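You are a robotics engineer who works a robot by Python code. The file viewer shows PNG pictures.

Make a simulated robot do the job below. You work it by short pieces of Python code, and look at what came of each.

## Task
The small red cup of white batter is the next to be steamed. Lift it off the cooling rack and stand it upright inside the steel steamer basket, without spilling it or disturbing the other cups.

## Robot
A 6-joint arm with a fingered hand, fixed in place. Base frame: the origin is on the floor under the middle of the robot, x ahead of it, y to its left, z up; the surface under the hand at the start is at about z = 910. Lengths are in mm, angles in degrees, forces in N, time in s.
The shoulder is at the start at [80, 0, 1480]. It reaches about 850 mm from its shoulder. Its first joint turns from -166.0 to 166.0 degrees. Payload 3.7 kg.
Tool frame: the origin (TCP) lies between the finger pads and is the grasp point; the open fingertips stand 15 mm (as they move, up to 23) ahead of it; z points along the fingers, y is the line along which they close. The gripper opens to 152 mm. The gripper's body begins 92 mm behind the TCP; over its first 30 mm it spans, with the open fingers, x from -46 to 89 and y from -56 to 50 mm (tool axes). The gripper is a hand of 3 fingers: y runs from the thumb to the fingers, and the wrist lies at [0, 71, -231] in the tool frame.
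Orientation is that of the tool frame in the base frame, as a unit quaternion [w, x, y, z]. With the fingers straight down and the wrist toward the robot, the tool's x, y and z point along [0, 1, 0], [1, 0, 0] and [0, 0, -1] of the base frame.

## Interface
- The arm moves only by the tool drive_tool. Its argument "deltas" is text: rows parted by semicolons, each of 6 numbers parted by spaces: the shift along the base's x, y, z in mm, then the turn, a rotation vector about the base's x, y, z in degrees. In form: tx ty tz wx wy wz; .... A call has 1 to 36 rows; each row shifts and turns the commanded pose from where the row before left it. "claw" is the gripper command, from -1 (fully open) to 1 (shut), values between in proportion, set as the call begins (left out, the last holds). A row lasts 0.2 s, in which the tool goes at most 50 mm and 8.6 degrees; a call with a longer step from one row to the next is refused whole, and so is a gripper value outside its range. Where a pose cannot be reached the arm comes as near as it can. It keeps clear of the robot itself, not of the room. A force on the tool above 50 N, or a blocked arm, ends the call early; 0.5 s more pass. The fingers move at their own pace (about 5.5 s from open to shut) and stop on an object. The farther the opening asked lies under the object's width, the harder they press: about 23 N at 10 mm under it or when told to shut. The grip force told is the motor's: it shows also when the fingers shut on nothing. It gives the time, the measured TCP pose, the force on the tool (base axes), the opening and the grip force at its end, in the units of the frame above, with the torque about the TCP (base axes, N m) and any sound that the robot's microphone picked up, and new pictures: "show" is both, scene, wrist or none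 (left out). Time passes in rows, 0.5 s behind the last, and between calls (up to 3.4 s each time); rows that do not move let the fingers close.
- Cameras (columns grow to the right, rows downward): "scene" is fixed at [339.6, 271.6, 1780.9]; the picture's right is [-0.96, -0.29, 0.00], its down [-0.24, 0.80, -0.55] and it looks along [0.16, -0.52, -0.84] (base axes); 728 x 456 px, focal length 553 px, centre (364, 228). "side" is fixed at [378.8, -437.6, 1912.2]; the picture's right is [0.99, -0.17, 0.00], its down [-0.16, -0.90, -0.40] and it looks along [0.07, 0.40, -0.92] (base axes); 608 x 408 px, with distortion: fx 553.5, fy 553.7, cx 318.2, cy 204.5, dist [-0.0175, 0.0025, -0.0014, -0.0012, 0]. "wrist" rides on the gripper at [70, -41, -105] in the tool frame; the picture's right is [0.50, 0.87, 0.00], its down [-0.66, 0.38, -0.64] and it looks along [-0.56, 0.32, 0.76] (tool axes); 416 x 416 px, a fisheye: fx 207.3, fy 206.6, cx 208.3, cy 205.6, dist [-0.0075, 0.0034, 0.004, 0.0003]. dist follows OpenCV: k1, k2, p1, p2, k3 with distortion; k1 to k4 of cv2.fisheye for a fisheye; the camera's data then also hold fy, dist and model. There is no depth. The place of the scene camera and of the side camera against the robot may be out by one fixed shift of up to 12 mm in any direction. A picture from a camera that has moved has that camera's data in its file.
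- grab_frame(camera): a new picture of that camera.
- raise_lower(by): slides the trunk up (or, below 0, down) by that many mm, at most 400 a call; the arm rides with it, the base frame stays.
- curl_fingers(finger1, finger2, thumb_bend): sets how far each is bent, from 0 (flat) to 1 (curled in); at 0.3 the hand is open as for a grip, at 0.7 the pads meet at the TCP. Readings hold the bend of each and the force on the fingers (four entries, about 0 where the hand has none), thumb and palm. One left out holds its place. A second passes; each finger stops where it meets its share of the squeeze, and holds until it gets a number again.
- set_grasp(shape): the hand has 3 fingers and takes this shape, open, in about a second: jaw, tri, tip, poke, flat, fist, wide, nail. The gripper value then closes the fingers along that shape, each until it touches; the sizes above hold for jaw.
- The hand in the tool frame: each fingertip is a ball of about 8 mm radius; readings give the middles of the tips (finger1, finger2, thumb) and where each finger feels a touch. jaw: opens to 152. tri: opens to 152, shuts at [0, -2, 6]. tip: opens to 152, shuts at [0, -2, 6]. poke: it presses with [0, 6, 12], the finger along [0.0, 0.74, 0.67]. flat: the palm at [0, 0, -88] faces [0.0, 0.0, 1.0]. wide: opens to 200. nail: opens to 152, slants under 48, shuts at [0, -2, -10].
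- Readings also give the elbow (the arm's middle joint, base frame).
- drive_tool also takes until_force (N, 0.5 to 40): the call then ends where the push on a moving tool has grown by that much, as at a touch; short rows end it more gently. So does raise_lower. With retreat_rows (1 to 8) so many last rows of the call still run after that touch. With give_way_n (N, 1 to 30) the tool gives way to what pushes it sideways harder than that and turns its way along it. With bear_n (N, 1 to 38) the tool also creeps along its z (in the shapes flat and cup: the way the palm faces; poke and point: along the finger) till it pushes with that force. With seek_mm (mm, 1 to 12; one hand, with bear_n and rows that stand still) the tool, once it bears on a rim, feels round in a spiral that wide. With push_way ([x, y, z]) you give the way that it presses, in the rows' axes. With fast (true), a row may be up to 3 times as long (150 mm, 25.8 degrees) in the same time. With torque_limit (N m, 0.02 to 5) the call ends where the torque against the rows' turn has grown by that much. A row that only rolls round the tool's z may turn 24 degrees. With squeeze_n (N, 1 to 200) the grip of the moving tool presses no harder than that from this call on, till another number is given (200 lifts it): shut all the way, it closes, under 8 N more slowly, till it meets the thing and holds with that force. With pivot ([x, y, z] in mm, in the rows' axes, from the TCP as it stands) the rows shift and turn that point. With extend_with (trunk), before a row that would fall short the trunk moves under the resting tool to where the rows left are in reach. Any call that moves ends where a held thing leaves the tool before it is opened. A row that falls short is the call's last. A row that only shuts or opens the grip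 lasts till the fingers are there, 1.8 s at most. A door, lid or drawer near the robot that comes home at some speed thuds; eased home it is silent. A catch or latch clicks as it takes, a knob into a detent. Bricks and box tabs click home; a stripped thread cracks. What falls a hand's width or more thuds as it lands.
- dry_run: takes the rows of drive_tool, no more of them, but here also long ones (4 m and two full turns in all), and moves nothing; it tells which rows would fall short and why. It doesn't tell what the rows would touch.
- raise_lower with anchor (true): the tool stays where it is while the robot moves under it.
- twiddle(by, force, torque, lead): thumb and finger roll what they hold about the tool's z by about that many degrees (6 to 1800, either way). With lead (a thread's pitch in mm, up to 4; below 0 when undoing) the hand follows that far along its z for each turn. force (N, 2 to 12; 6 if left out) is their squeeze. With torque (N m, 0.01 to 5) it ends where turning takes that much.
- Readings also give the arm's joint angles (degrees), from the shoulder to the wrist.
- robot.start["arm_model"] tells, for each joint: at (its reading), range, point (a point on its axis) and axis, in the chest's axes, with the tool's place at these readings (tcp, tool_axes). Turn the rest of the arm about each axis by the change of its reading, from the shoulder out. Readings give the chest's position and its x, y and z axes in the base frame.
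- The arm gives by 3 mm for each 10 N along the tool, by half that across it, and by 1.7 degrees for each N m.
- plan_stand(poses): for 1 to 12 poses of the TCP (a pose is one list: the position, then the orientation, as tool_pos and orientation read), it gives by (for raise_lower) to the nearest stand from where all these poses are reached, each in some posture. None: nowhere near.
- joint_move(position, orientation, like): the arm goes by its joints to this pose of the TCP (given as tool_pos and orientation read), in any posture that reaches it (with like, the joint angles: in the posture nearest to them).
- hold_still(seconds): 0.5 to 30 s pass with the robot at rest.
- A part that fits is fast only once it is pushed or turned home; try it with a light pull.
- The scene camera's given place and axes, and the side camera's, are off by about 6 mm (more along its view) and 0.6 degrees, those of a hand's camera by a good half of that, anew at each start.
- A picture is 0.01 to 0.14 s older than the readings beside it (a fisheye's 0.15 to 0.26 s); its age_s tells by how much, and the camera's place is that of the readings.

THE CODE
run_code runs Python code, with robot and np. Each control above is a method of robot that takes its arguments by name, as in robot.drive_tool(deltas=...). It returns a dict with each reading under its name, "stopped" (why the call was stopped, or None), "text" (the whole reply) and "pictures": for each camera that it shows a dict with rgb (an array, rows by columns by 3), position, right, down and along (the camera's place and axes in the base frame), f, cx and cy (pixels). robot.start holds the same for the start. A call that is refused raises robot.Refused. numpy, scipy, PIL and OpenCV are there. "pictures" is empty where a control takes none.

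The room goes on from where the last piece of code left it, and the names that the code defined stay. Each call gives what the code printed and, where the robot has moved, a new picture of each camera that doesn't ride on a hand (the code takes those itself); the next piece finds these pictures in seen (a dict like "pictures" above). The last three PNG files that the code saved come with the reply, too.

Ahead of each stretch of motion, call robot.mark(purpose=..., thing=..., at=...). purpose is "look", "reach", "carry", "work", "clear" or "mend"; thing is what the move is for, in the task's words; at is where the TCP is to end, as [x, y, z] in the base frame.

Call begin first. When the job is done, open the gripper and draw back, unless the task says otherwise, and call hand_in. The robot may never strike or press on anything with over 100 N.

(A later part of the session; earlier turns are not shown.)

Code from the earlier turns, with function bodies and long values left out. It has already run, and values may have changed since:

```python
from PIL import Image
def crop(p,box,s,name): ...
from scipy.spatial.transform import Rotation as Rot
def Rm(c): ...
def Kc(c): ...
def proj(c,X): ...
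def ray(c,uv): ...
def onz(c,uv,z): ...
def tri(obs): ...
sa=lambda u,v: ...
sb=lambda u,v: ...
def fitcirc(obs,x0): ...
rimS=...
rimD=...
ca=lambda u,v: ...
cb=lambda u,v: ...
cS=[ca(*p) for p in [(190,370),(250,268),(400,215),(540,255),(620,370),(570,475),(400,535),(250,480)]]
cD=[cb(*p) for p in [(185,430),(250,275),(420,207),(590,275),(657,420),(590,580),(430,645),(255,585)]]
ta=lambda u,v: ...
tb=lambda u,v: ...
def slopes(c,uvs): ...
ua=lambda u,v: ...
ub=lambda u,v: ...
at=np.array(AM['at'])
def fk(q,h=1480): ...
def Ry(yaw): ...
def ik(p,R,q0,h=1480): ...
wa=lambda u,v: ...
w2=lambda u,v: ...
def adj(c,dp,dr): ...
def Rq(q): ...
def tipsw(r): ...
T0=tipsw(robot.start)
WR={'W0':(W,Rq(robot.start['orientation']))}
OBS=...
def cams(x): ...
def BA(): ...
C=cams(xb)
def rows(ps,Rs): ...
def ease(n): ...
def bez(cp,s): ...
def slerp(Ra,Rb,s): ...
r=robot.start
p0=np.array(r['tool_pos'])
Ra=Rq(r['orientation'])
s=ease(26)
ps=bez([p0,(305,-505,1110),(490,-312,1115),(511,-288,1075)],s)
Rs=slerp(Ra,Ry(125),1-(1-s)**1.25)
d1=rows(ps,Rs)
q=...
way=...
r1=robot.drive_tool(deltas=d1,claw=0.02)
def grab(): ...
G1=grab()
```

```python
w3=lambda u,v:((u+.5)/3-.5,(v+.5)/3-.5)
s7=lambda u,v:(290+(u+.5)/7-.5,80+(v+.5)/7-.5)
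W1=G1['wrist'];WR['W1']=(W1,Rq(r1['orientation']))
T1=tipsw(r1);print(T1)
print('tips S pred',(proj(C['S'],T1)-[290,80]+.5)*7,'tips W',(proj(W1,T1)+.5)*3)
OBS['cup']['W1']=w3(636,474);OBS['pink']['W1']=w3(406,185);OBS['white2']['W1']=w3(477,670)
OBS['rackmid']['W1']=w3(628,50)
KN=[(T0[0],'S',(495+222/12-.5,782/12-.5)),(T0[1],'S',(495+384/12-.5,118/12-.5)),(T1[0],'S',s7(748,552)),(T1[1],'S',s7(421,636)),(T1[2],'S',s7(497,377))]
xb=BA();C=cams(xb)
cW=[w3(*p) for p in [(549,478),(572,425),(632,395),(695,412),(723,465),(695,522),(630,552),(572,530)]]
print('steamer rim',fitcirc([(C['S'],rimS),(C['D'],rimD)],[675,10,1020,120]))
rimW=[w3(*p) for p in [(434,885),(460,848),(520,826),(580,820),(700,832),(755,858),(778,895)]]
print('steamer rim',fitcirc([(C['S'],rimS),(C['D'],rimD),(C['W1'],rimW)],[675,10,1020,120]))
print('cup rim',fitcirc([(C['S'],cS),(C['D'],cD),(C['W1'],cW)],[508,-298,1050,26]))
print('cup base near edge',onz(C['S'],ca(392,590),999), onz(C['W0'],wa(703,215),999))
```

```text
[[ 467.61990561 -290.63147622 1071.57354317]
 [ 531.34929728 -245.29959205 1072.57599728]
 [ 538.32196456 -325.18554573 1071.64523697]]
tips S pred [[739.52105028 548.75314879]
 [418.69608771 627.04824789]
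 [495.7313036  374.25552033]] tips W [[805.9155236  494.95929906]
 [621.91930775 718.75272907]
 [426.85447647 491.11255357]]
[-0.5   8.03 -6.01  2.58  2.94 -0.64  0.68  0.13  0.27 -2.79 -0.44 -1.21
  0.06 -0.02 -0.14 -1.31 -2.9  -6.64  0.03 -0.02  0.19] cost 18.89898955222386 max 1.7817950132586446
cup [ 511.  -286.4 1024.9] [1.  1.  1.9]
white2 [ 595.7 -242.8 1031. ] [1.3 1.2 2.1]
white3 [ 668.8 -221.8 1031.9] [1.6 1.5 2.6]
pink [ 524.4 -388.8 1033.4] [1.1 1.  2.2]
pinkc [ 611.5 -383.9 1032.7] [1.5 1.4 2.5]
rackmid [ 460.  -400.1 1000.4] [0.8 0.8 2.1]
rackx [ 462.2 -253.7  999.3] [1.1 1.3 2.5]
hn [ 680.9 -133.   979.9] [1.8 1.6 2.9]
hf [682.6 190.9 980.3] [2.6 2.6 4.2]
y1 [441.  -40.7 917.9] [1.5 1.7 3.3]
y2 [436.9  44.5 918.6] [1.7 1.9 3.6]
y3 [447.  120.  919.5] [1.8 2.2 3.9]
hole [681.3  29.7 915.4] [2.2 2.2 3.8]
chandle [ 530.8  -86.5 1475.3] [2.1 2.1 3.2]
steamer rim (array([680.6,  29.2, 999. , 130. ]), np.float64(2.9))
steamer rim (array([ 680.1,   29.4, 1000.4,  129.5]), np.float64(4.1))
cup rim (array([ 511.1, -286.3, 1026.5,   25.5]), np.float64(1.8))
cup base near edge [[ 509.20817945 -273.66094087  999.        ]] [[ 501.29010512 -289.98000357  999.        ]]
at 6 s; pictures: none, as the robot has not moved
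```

```python
pc=np.array(r1['tool_pos']);Rc=Rq(r1['orientation'])
dl=np.array([511,-286.3,1015])-T1.mean(0)
robot.mark(purpose='reach',thing='small red cup of white batter',at=(pc+dl).round(1).tolist())
s=ease(9)
ps=bez([pc,pc+dl],s)
r2=robot.drive_tool(deltas=rows(ps,[Rc]*len(ps)),until_force=5)
print(r2['text'])
G2=grab();T2=tipsw(r2);print(T2,T2.mean(0))
crop(G2['wrist'],(0,0,416,416),3,'a.png')
crop(G2['scene'],(290,80,450,220),7,'b.png')
```

```text
time: 8.6
tool_pos: [509.8, -286.5, 1019.8]
orientation: [-0.003, -0.299, 0.954, 0.001]
ft_force: [0.0, 0.2, 0.7]
ft_torque: [-0.02, -0.03, 0.02]
finger_gap: 74.7
grasp_force: 0.1
shape: jaw
bend: [0.51, 0.51, 0.5]
finger forces: [0.1, 0.0, 0.0, 0.1, 0.0, 0.1]
fingertips: [[38.3, 22.8, 6.4], [-39.9, 23.5, 5.1], [0.1, -46.0, 6.1]]
joint angles: [30.3, 28.6, 0.0, 80.9, -16.6, -73.0, -155.7]
elbow: [246.0, -100.4, 1196.8]
joints allow a turn about the tool's z of: [100.0, -10.0]
trunk travel left (down, up): [-840.0, 0.0]
chest position: [0.9, 0.1, 1479.9]
chest axes: [[1.0, 0.0, 0.0], [0.0, 1.0, 0.0001], [0.0, -0.0001, 1.0]]
[[ 465.29833101 -289.63834384 1013.68099231]
 [ 529.11668289 -244.42965863 1014.58251603]
 [ 535.93408252 -324.32750481 1013.53026231]] [ 510.11636547 -286.13183576 1013.93125688]
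at 9 s; pictures: scene, side, a.png, b.png
```

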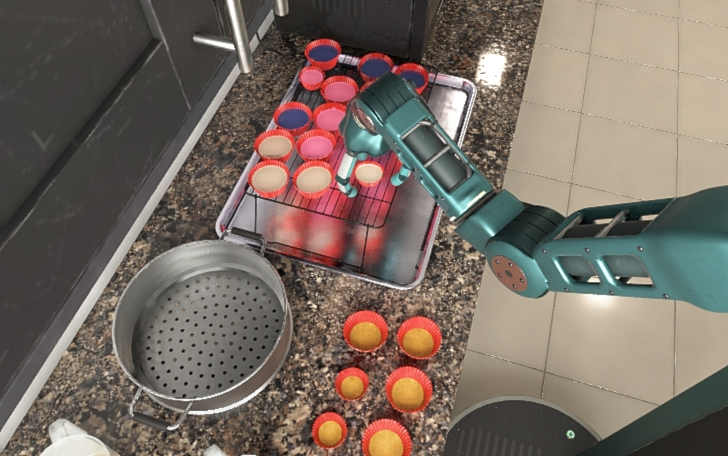

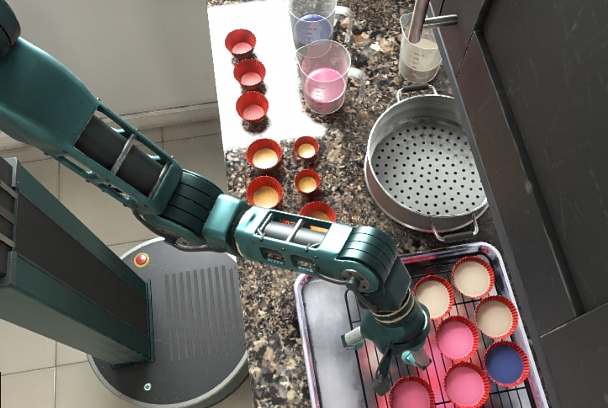

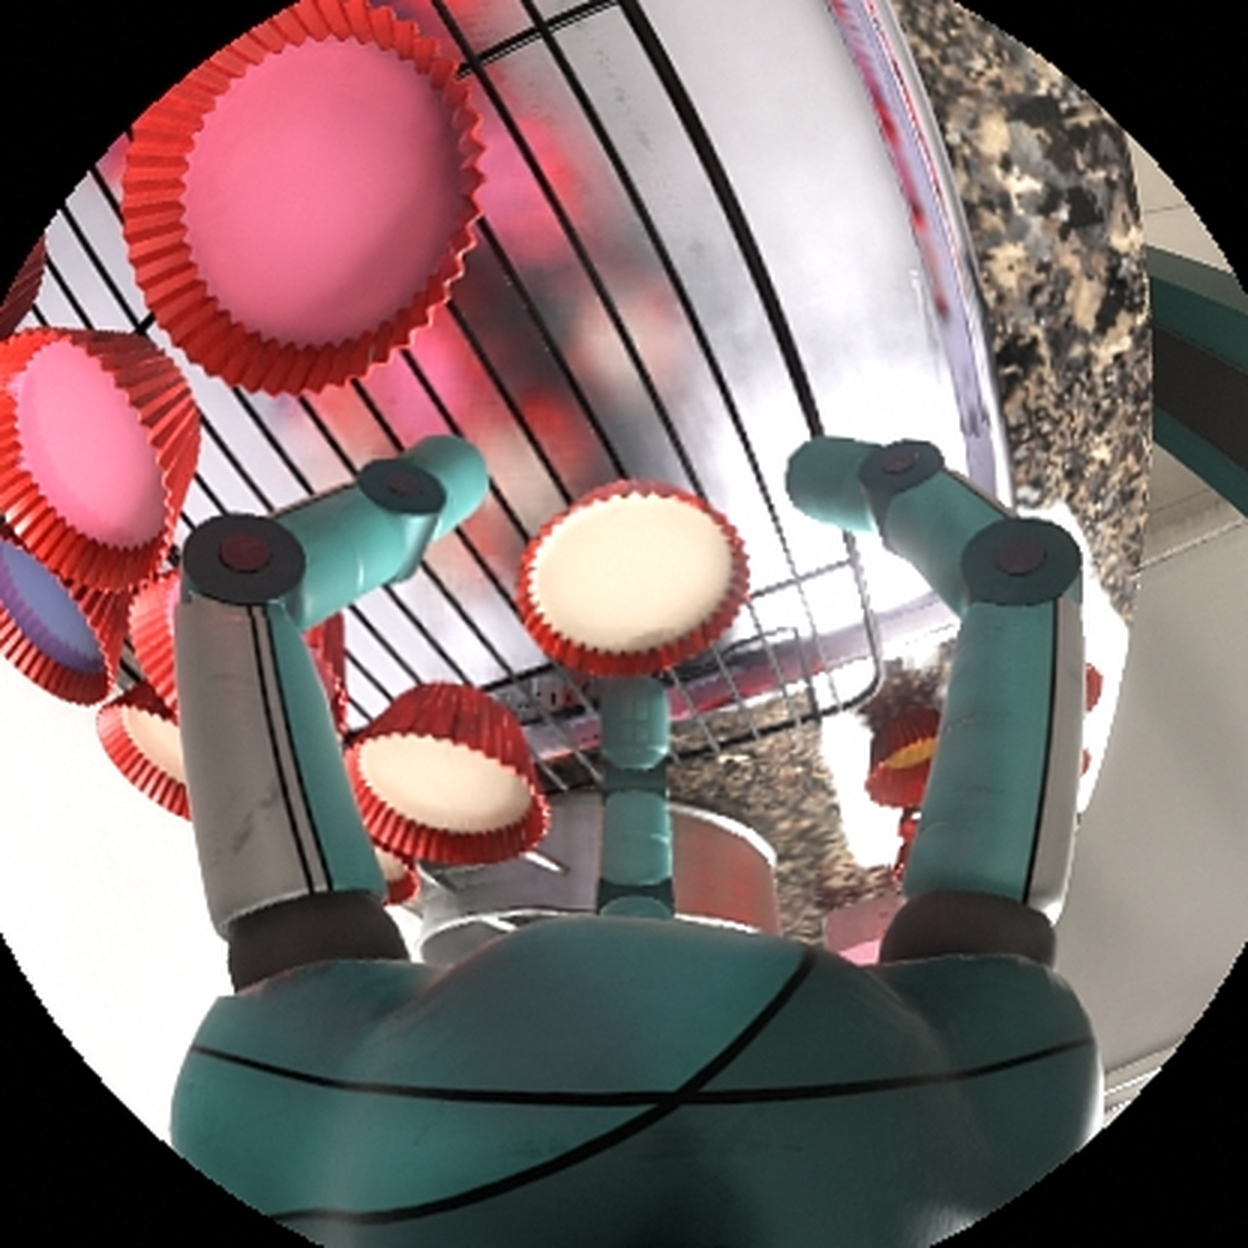

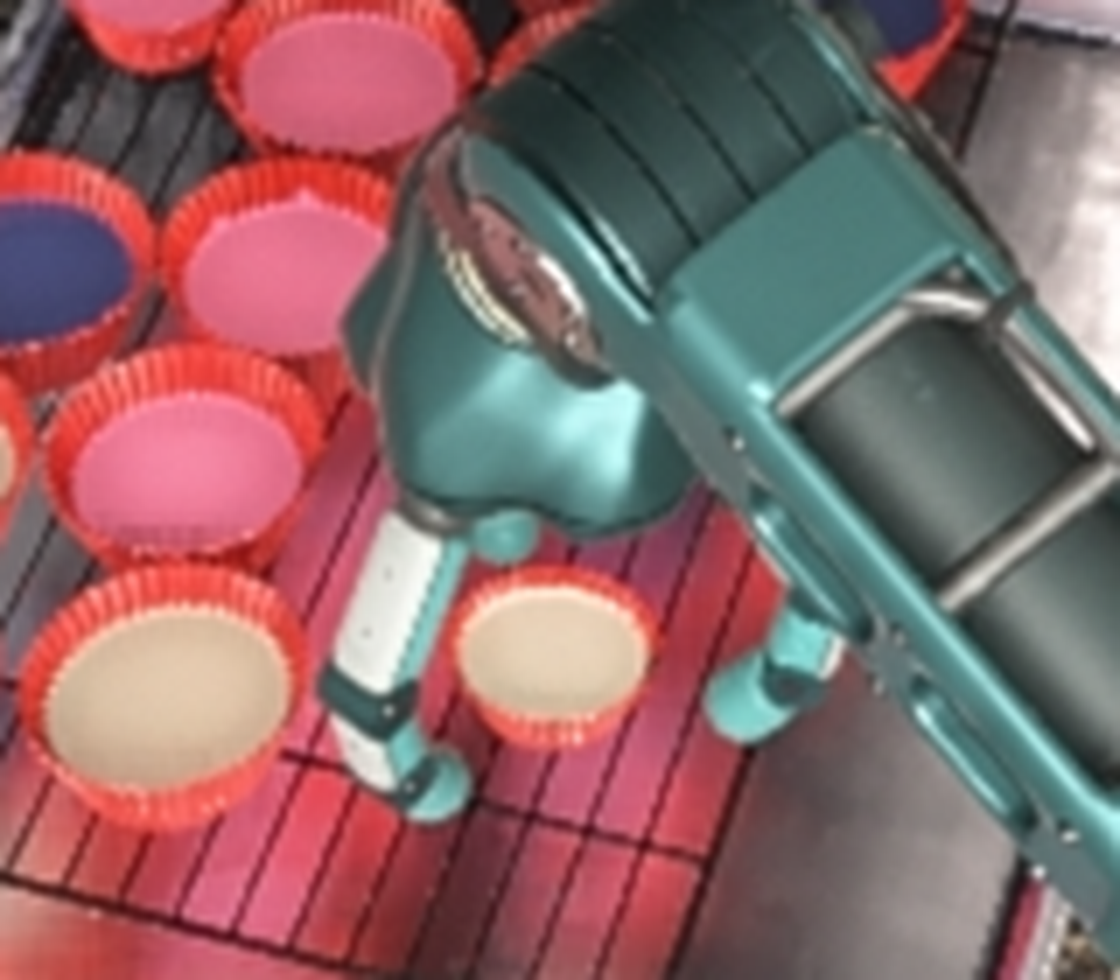

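```python
W2=G2['wrist'];WR['W2']=(W2,Rq(r2['orientation']))
OBS['cup']['W2']=w3(634,584);OBS['white2']['W2']=w3(448,797);OBS['rackx']['W2']=w3(856,562)
KN+=[(T2[0],'S',s7(743,707)),(T2[1],'S',s7(434,786)),(T2[2],'S',s7(504,531)),(T2[0],'W2',w3(828,478)),(T2[1],'W2',w3(636,708)),(T2[2],'W2',w3(445,478))]
xb=BA();C=cams(xb)
cW2=[w3(*p) for p in [(517,585),(548,520),(628,489),(712,505),(750,570),(715,640),(630,678),(548,650)]]
print('cup rim',fitcirc([(C['S'],cS),(C['D'],cD),(C['W1'],cW),(C['W2'],cW2)],[508,-298,1050,26]))
print('steamer rim',fitcirc([(C['S'],rimS),(C['D'],rimD),(C['W1'],rimW)],[675,10,1020,120]))
```

```text
[-0.34  7.2  -3.66  2.27  2.75 -0.17  0.86  0.25  0.39 -2.41 -0.46 -1.03
  0.06  0.06 -0.1  -2.72 -3.09 -3.99  0.05  0.25  0.28] cost 39.412923394353676 max 2.877657164483149
cup [ 511.1 -286.9 1021.7] [0.6 0.7 1.2]
white2 [ 596.2 -242.1 1026.3] [0.9 1.  1.3]
white3 [ 669.3 -221.4 1030. ] [1.3 1.2 2.1]
pink [ 524.9 -388.9 1030.9] [0.8 0.7 1.8]
pinkc [ 612.1 -384.4 1030. ] [1.2 1.  1.8]
rackmid [ 460.3 -400.3  997.7] [0.6 0.7 1.6]
rackx [ 461.2 -253.4  999. ] [0.6 0.8 1.1]
hn [ 681.2 -132.3  977.9] [1.4 1.4 2.5]
hf [682.5 192.7 978.8] [2.2 2.2 3.8]
y1 [440.1 -40.  916.5] [1.3 1.5 2.8]
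y2 [435.9  45.4 917.4] [1.4 1.6 3.1]
y3 [445.9 121.2 918.3] [1.6 1.8 3.5]
hole [681.4  31.1 913.2] [1.8 1.8 3.3]
chandle [ 530.9  -86.4 1476.5] [2.1 2.  3. ]
cup rim (array([ 511.3, -286.7, 1024. ,   25.4]), np.float64(2.5))
steamer rim (array([681.2,  30.5, 996.7, 130.3]), np.float64(4.4))
at 9 s; pictures: none, as the robot has not moved
```

```python
robot.mark(purpose='reach',thing='small red cup of white batter',at=[510.8,-287,1018.5])
r3=robot.drive_tool(deltas='0.5 -0.25 -0.7 0 0 0; 0.5 -0.25 -0.6 0 0 0; 0 0 0 0 0 0; 0 0 0 0 0 0',claw=1,squeeze_n=3)
print(r3['text'])
G3=grab();T3=tipsw(r3);print(T3,T3.mean(0))
crop(G3['wrist'],(0,0,416,416),3,'a.png')
crop(G3['scene'],(290,80,450,220),7,'b.png')
```

```text
time: 11.0
tool_pos: [509.4, -286.5, 1018.5]
orientation: [-0.003, -0.299, 0.954, 0.001]
ft_force: [0.7, 0.3, 0.1]
mean force: [0.13, 0.15, 0.89]
ft_torque: [0.02, 0.0, -0.01]
finger_gap: 39.6
grasp_force: 2.9
shape: jaw
bend: [0.6, 0.59, 0.6]
finger forces: [2.1, 2.4, 0.0, 0.0, 2.8, 0.1]
fingertips: [[24.9, 13.9, 5.8], [-26.5, 14.5, 5.8], [0.4, -26.5, 5.9]]
touch: [[20.2, 10.7, 3.1], [-21.2, 10.8, 4.7], [-0.2, -21.2, 3.5]]
joint angles: [30.4, 28.6, 0.0, 80.7, -16.5, -72.8, -155.6]
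elbow: [246.0, -100.4, 1196.8]
joints allow a turn about the tool's z of: [100.0, -10.0]
trunk travel left (down, up): [-840.0, 0.0]
chest position: [0.8, 0.1, 1479.9]
chest axes: [[1.0, 0.0, 0.0], [0.0, 1.0, 0.0], [0.0, 0.0, 1.0]]
[[ 480.98453218 -289.29801276 1012.87929601]
 [ 522.84638104 -259.4678721  1012.61791717]
 [ 524.15927754 -308.48708599 1012.50402   ]] [ 509.33006359 -285.75099029 1012.66707773]
at 11 s; pictures: scene, side, a.png, b.png
```

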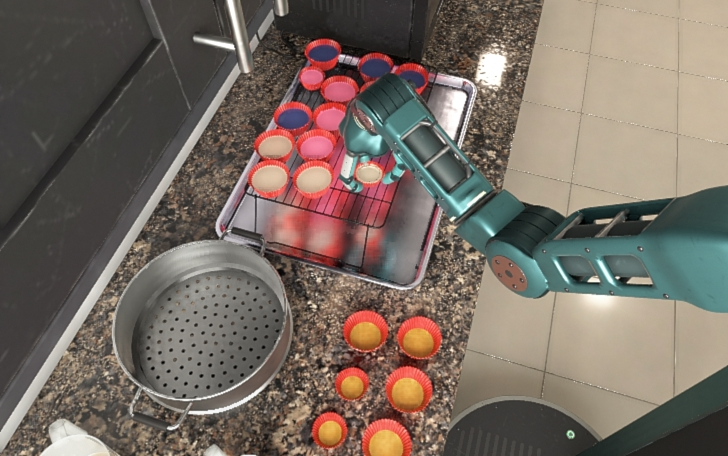

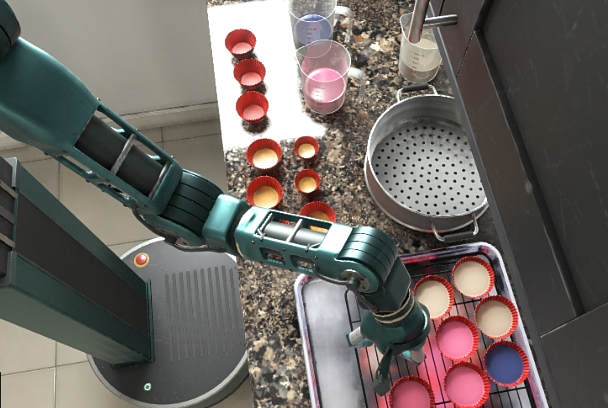

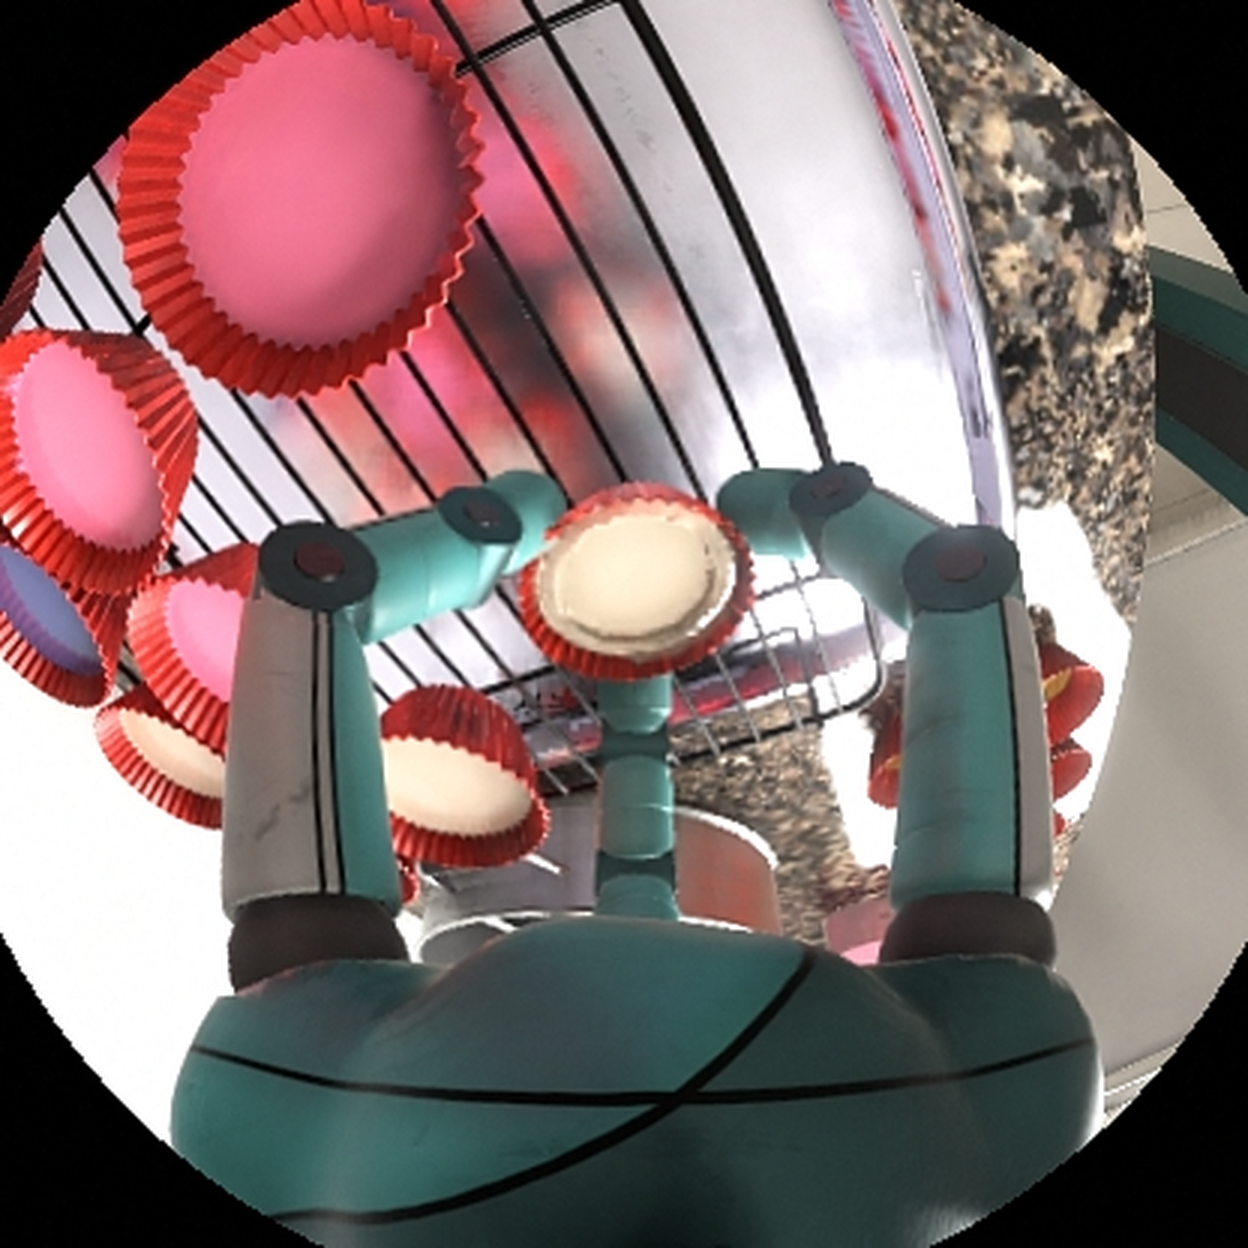

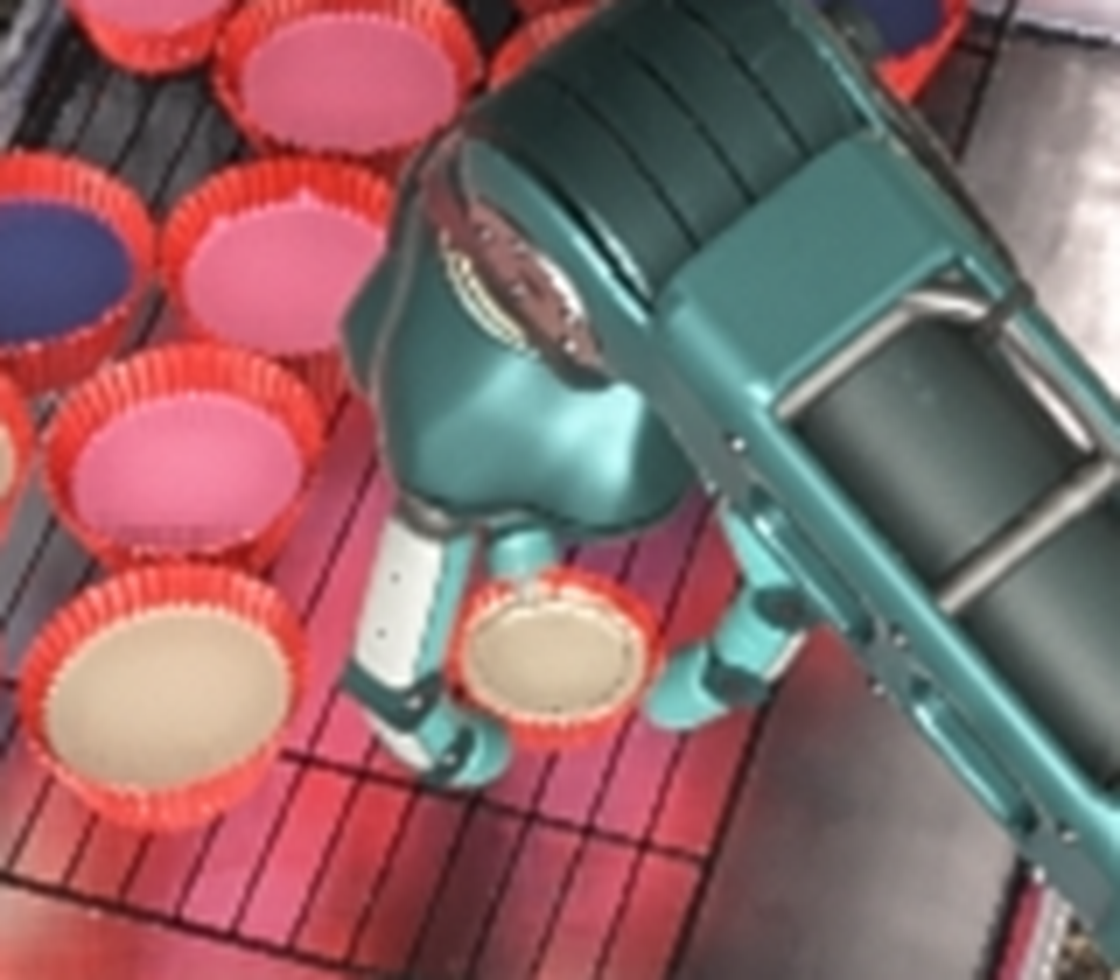

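```python
G3b=grab()
def cat(ims,box,s,name):
    L=[Image.fromarray(p['rgb']).crop(box) for p in ims]
    L=[np.array(i.resize((i.width*s,i.height*s),Image.LANCZOS)) for i in L]
    Image.fromarray(np.hstack(L)).save(name)
cat([G2['wrist'],G3['wrist'],G3b['wrist']],(160,145,265,240),6,'a.png')
cat([G2['scene'],G3['scene'],G3b['scene']],(345,148,395,198),12,'b.png')
```

```text
at 11 s; pictures: a.png, b.png
```

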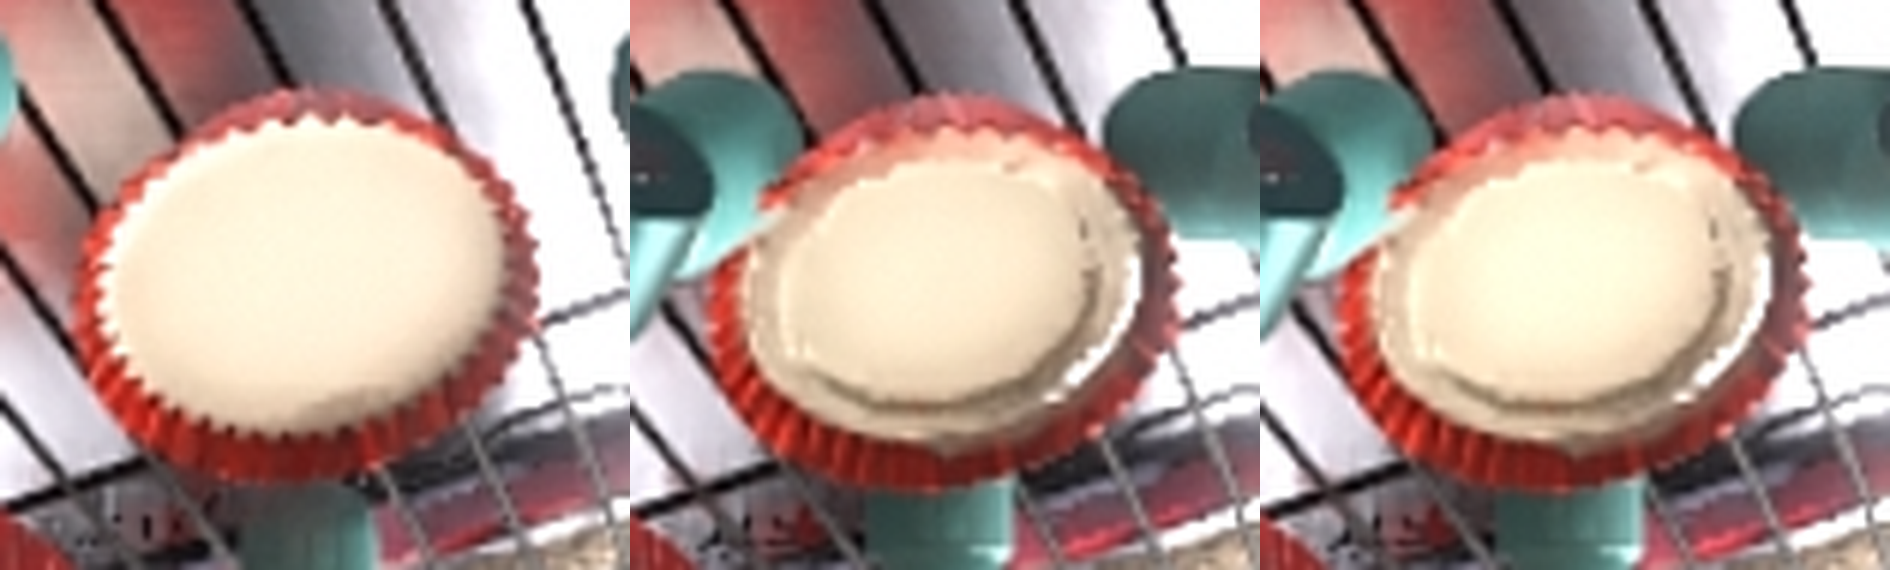

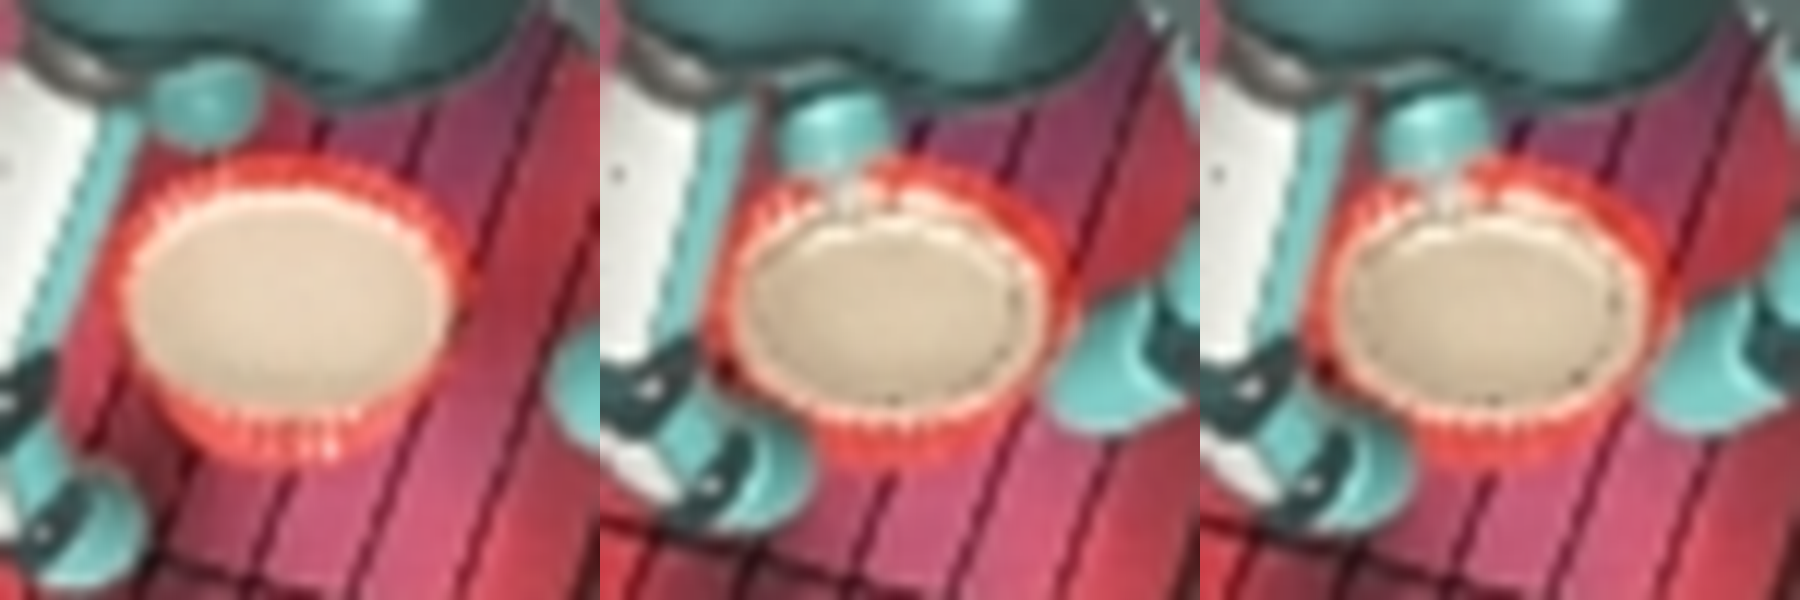

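```python
pc=np.array(r3['tool_pos']);Rc=Rq(r3['orientation'])
robot.mark(purpose='carry',thing='small red cup of white batter',at=[652,28,933])
ps=bez([pc,pc+[0,0,48]],ease(8))
r4=robot.drive_tool(deltas=rows(ps,[Rc]*len(ps)))
print(r4['text'])
G4=grab()
crop(G4['wrist'],(0,0,416,416),3,'a.png')
cat([G3['wrist'],G4['wrist']],(160,145,265,240),7,'b.png')
crop(G4['scene'],(290,100,450,260),7,'c.png')
```

```text
time: 13.1
tool_pos: [509.2, -286.8, 1065.8]
orientation: [-0.003, -0.299, 0.954, 0.001]
ft_force: [0.7, 0.5, -0.8]
ft_torque: [-0.02, -0.02, 0.0]
finger_gap: 39.5
grasp_force: 3.4
shape: jaw
bend: [0.6, 0.59, 0.6]
finger forces: [2.2, 2.4, 0.1, 0.1, 2.8, 0.1]
fingertips: [[24.9, 13.9, 5.8], [-26.5, 14.5, 5.8], [0.4, -26.5, 5.9]]
touch: [[19.7, 11.2, 3.9], [-20.7, 11.2, 4.2], [0.1, -22.1, 4.4]]
joint angles: [30.4, 31.0, 0.0, 87.1, -16.0, -81.4, -158.2]
elbow: [256.5, -105.1, 1206.8]
joints allow a turn about the tool's z of: [80.0, -10.0]
trunk travel left (down, up): [-840.0, 0.0]
chest position: [0.9, -0.0, 1479.9]
chest axes: [[1.0, 0.0, -0.0001], [0.0, 1.0, 0.0001], [0.0001, -0.0001, 1.0]]
at 13 s; pictures: scene, side, a.png, b.png, c.png
```

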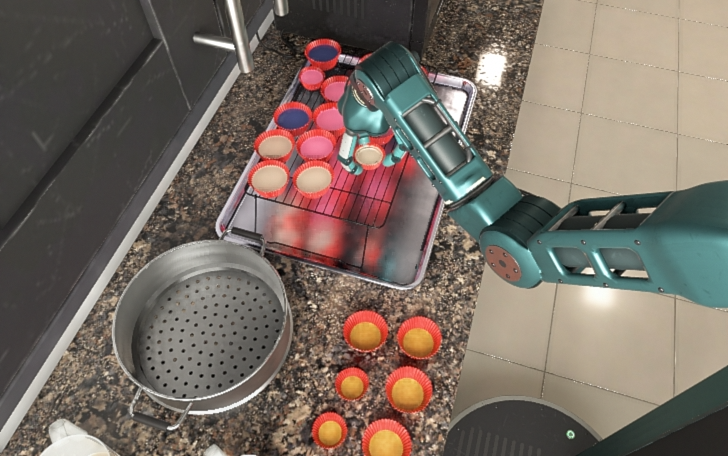

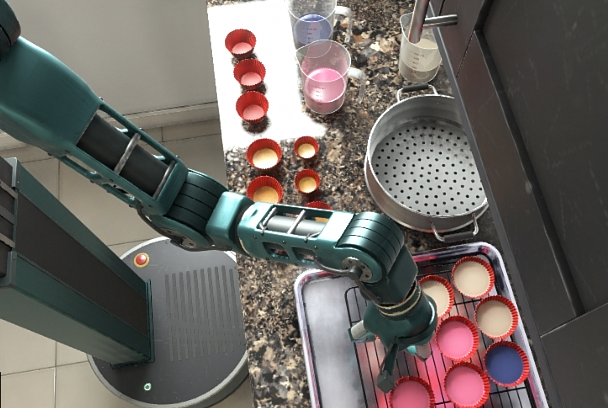

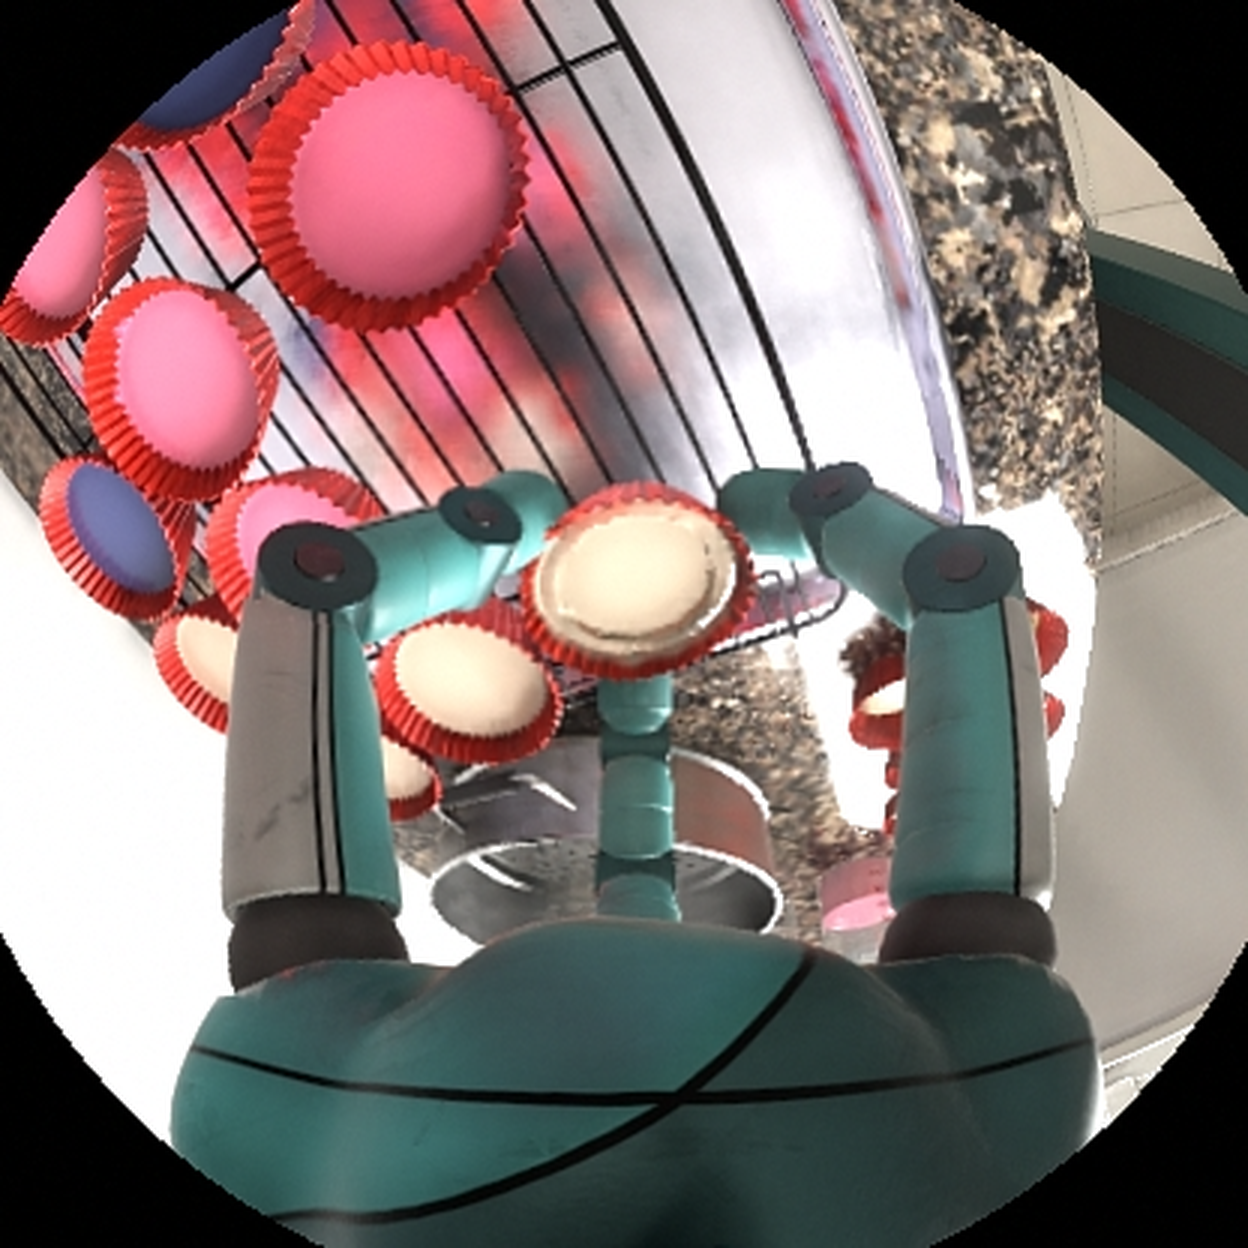

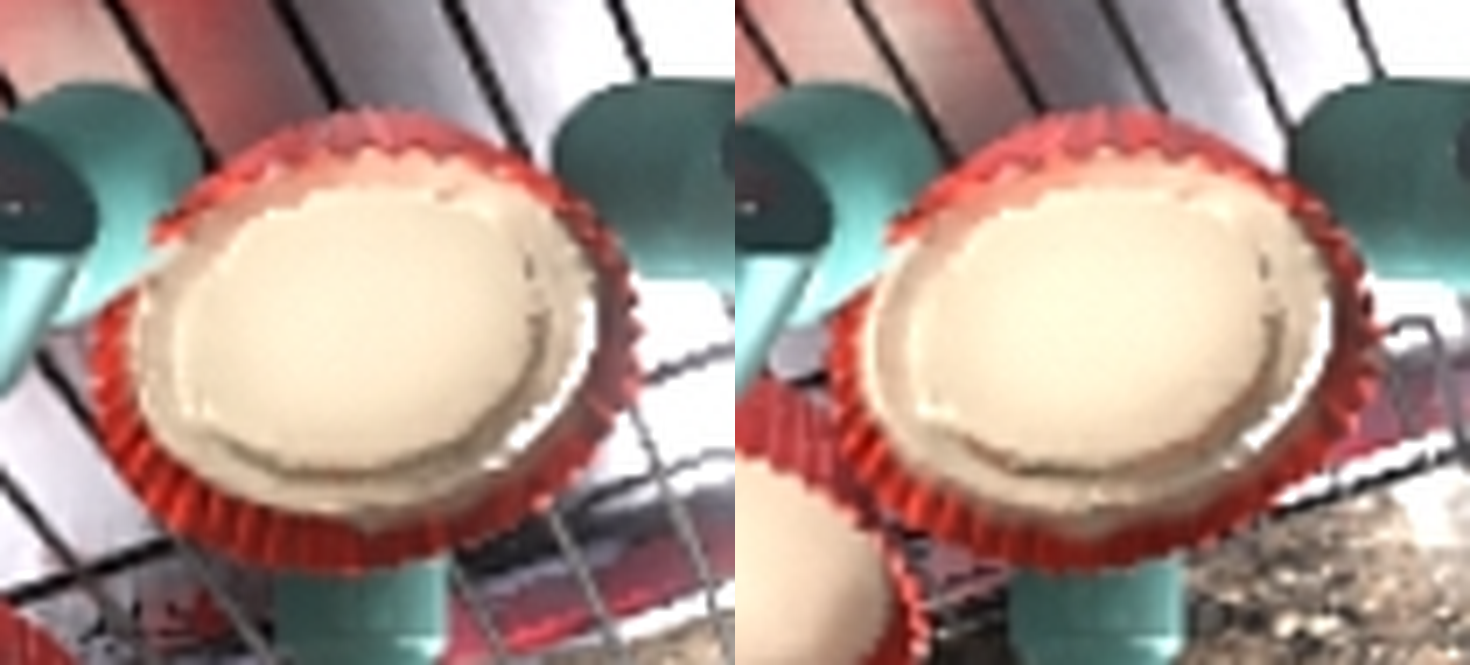

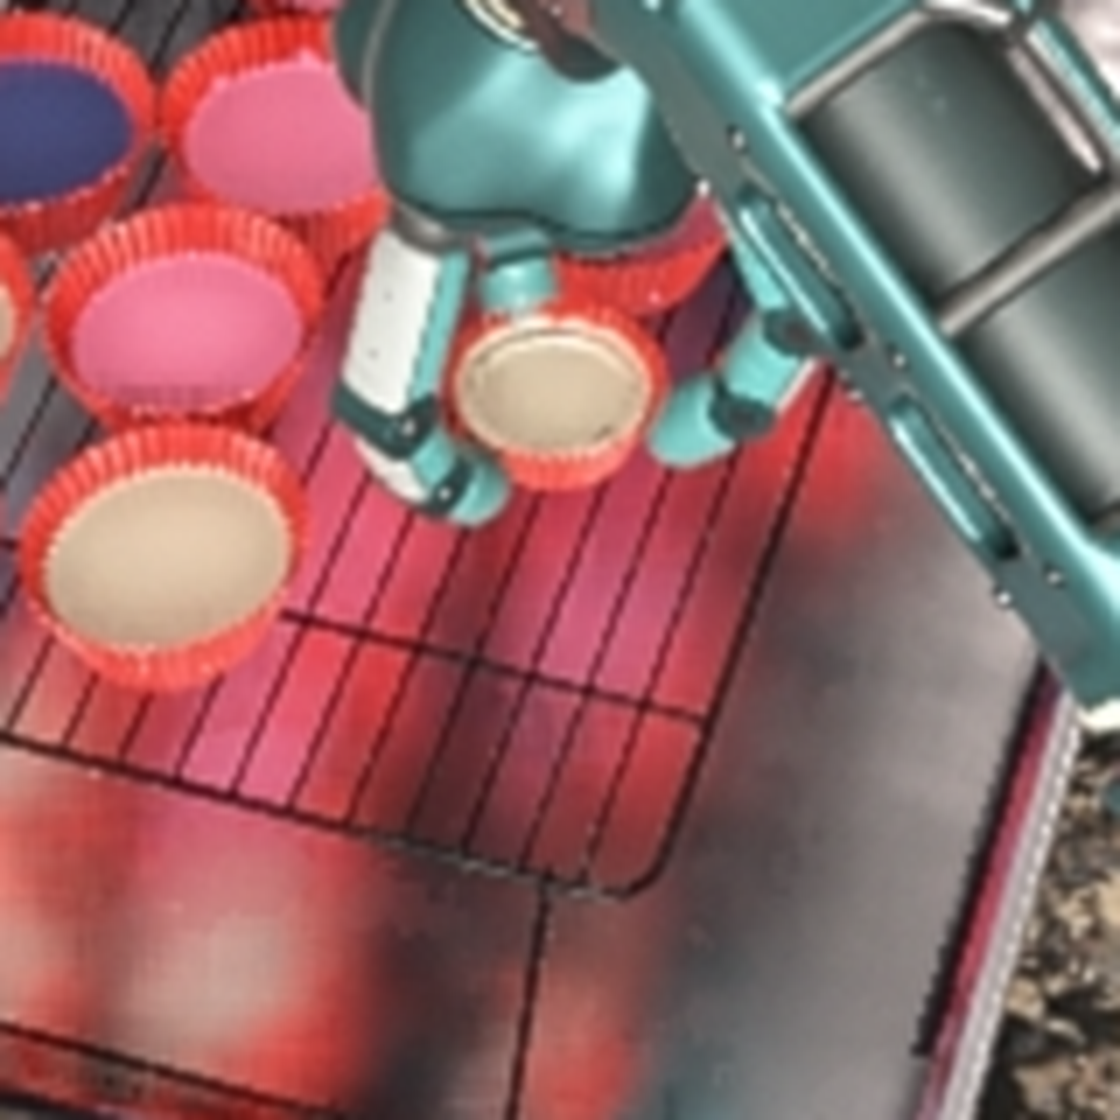

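```python
pc=np.array(r4['tool_pos']);Rc=Rq(r4['orientation'])
s=ease(32)
ps=bez([pc,(515,-170,1080),(645,15,1075),(652,28,1070),(652,28,965)],s)
Rs=slerp(Rc,Rot.from_euler('z',37,degrees=True).as_matrix()@Rc,(ps[:,1]-ps[0,1])/(ps[-1,1]-ps[0,1]))
d5=rows(ps,Rs)
dr=robot.dry_run(deltas=d5+'; 0 0 -36 0 0 0')['text'];print(dr)
q=np.array(r4['joint angles']);ok=True
for p,R in zip(ps,Rs):
    q,e=ik(p,R,q);_,_,J,_=fk(q);rr=np.hypot(p[0]-681,p[1]-30)-130
    if (abs(rr)<72 and p[2]-20<1020) or e>1 or J[5][2]>1310: ok=False
    print(p.round(),round(rr),round(e,1),q.round(),J[5].round())
acc=np.linalg.norm(np.diff(ps,2,axis=0),axis=1).max()/.04;print('acc',acc,ok)
if ok and dr.startswith('every row'):
    robot.mark(purpose='carry',thing='small red cup of white batter',at=[652,28,933])
    r5=robot.drive_tool(deltas=d5)
    print(r5['text'])
    G5=grab()
    crop(G5['wrist'],(0,0,416,416),3,'a.png')
    crop(G5['scene'],(110,230,310,420),6,'b.png')
```

```text
every row is in reach
fingertips at the last pose, as now bent (base frame): [[632.0, 8.0, 924.0], [647.0, 57.0, 924.0], [679.0, 19.0, 924.0]]
[ 509. -287. 1066.] 230 0.0 [  30.   31.    0.   87.  -16.  -81. -158.] [ 470. -229. 1297.]
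[ 509. -286. 1066.] 229 0.0 [  30.   31.    0.   88.  -16.  -81. -158.] [ 470. -228. 1297.]
[ 509. -282. 1066.] 226 0.0 [  30.   30.    0.   88.  -16.  -82. -158.] [ 470. -225. 1297.]
[ 510. -277. 1067.] 221 0.0 [  29.   30.    0.   89.  -16.  -82. -159.] [ 470. -219. 1298.]
[ 511. -268. 1068.] 213 0.0 [  29.   29.    0.   90.  -16.  -83. -159.] [ 470. -212. 1299.]
[ 513. -258. 1069.] 203 0.0 [  27.   29.    0.   91.  -16.  -83. -159.] [ 471. -202. 1300.]
[ 516. -245. 1070.] 191 0.0 [  26.   28.    0.   93.  -16.  -84. -159.] [ 472. -191. 1301.]
[ 520. -230. 1071.] 176 0.0 [  24.   28.    0.   94.  -16.  -85. -160.] [ 475. -177. 1302.]
[ 526. -212. 1072.] 158 0.0 [  22.   27.    0.   95.  -16.  -85. -160.] [ 478. -161. 1303.]
[ 533. -193. 1073.] 138 0.0 [  20.   27.    0.   95.  -16.  -85. -160.] [ 483. -144. 1304.]
[ 541. -172. 1073.] 116 0.0 [  17.   27.    0.   95.  -16.  -86. -159.] [ 490. -125. 1304.]
[ 551. -151. 1074.] 93 0.0 [  14.   28.    0.   95.  -16.  -85. -159.] [ 498. -105. 1304.]
[ 562. -128. 1074.] 68 0.0 [  11.   28.    0.   93.  -16.  -85. -159.] [ 506.  -86. 1304.]
[ 573. -106. 1073.] 44 0.0 [   9.   29.    0.   92.  -16.  -84. -159.] [ 516.  -66. 1304.]
[ 584.  -85. 1072.] 20 0.0 [   6.   30.    0.   89.  -16.  -83. -158.] [ 525.  -47. 1303.]
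[ 596.  -64. 1070.] -3 0.0 [   4.   32.    0.   87.  -16.  -82. -158.] [ 535.  -29. 1301.]
[ 606.  -46. 1068.] -23 0.0 [   2.   33.    0.   84.  -16.  -80. -157.] [ 544.  -13. 1298.]
[ 616.  -30. 1064.] -42 0.0 [  -0.   34.    0.   81.  -16.  -78. -157.] [5.530e+02 1.000e+00 1.295e+03]
[ 624.  -16. 1060.] -57 0.0 [  -2.   35.    0.   78.  -16.  -76. -157.] [ 561.   13. 1291.]
[ 632.   -4. 1054.] -70 0.0 [  -3.   36.    0.   74.  -16.  -74. -156.] [ 567.   23. 1285.]
[ 638.    5. 1048.] -80 0.0 [  -4.   37.    0.   71.  -16.  -72. -156.] [ 573.   31. 1279.]
[ 642.   13. 1041.] -88 0.0 [  -4.   38.    0.   69.  -17.  -70. -155.] [ 577.   38. 1272.]
[ 646.   18. 1033.] -93 0.0 [  -5.   38.    0.   66.  -17.  -68. -155.] [ 580.   42. 1264.]
[ 648.   22. 1024.] -96 0.0 [  -5.   39.    0.   63.  -17.  -66. -154.] [ 582.   46. 1255.]
[ 650.   25. 1015.] -98 0.0 [  -5.   39.    0.   61.  -17.  -64. -153.] [ 584.   48. 1246.]
[ 651.   26. 1006.] -100 0.0 [  -6.   39.    0.   58.  -17.  -61. -153.] [ 585.   49. 1236.]
[651.  27. 996.] -100 0.0 [  -6.   39.    0.   56.  -18.  -59. -152.] [ 586.   50. 1227.]
[652.  28. 988.] -101 0.0 [  -6.   40.    0.   54.  -18.  -57. -151.] [ 586.   51. 1219.]
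[652.  28. 980.] -101 0.0 [  -6.   40.    0.   52.  -19.  -56. -151.] [ 586.   51. 1211.]
[652.  28. 974.] -101 0.0 [  -6.   40.    0.   50.  -19.  -54. -150.] [ 586.   51. 1205.]
[652.  28. 969.] -101 0.0 [  -6.   40.    0.   48.  -19.  -53. -149.] [ 586.   51. 1200.]
[652.  28. 966.] -101 0.0 [  -6.   40.    0.   47.  -19.  -52. -149.] [ 586.   51. 1197.]
[652.  28. 965.] -101 0.0 [  -6.   40.    0.   47.  -20.  -52. -149.] [ 586.   51. 1196.]
acc 71.78426194711768 True
time: 20.0
tool_pos: [654.0, 27.7, 965.5]
orientation: [-0.001, -0.588, 0.809, 0.002]
ft_force: [-0.2, -0.6, -0.1]
ft_torque: [0.02, -0.03, 0.04]
finger_gap: 40.4
grasp_force: 3.3
shape: jaw
bend: [0.6, 0.59, 0.6]
finger forces: [2.3, 2.5, 0.0, 0.0, 3.1, 0.0]
fingertips: [[24.9, 13.9, 5.8], [-26.5, 14.5, 5.8], [0.4, -26.5, 5.9]]
touch: [[19.9, 10.4, 2.4], [-20.9, 10.9, 3.0], [-0.2, -20.7, 3.8]]
joint angles: [-5.5, 40.7, 0.0, 46.6, -19.0, -51.4, -149.4]
elbow: [326.4, 23.4, 1242.2]
joints allow a turn about the tool's z of: [30.0, -10.0]
trunk travel left (down, up): [-840.0, 0.0]
chest position: [0.9, 0.2, 1479.9]
chest axes: [[1.0, 0.0, 0.0], [0.0, 1.0, 0.0], [0.0, 0.0, 1.0]]
at 20 s; pictures: scene, side, a.png, b.png
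```

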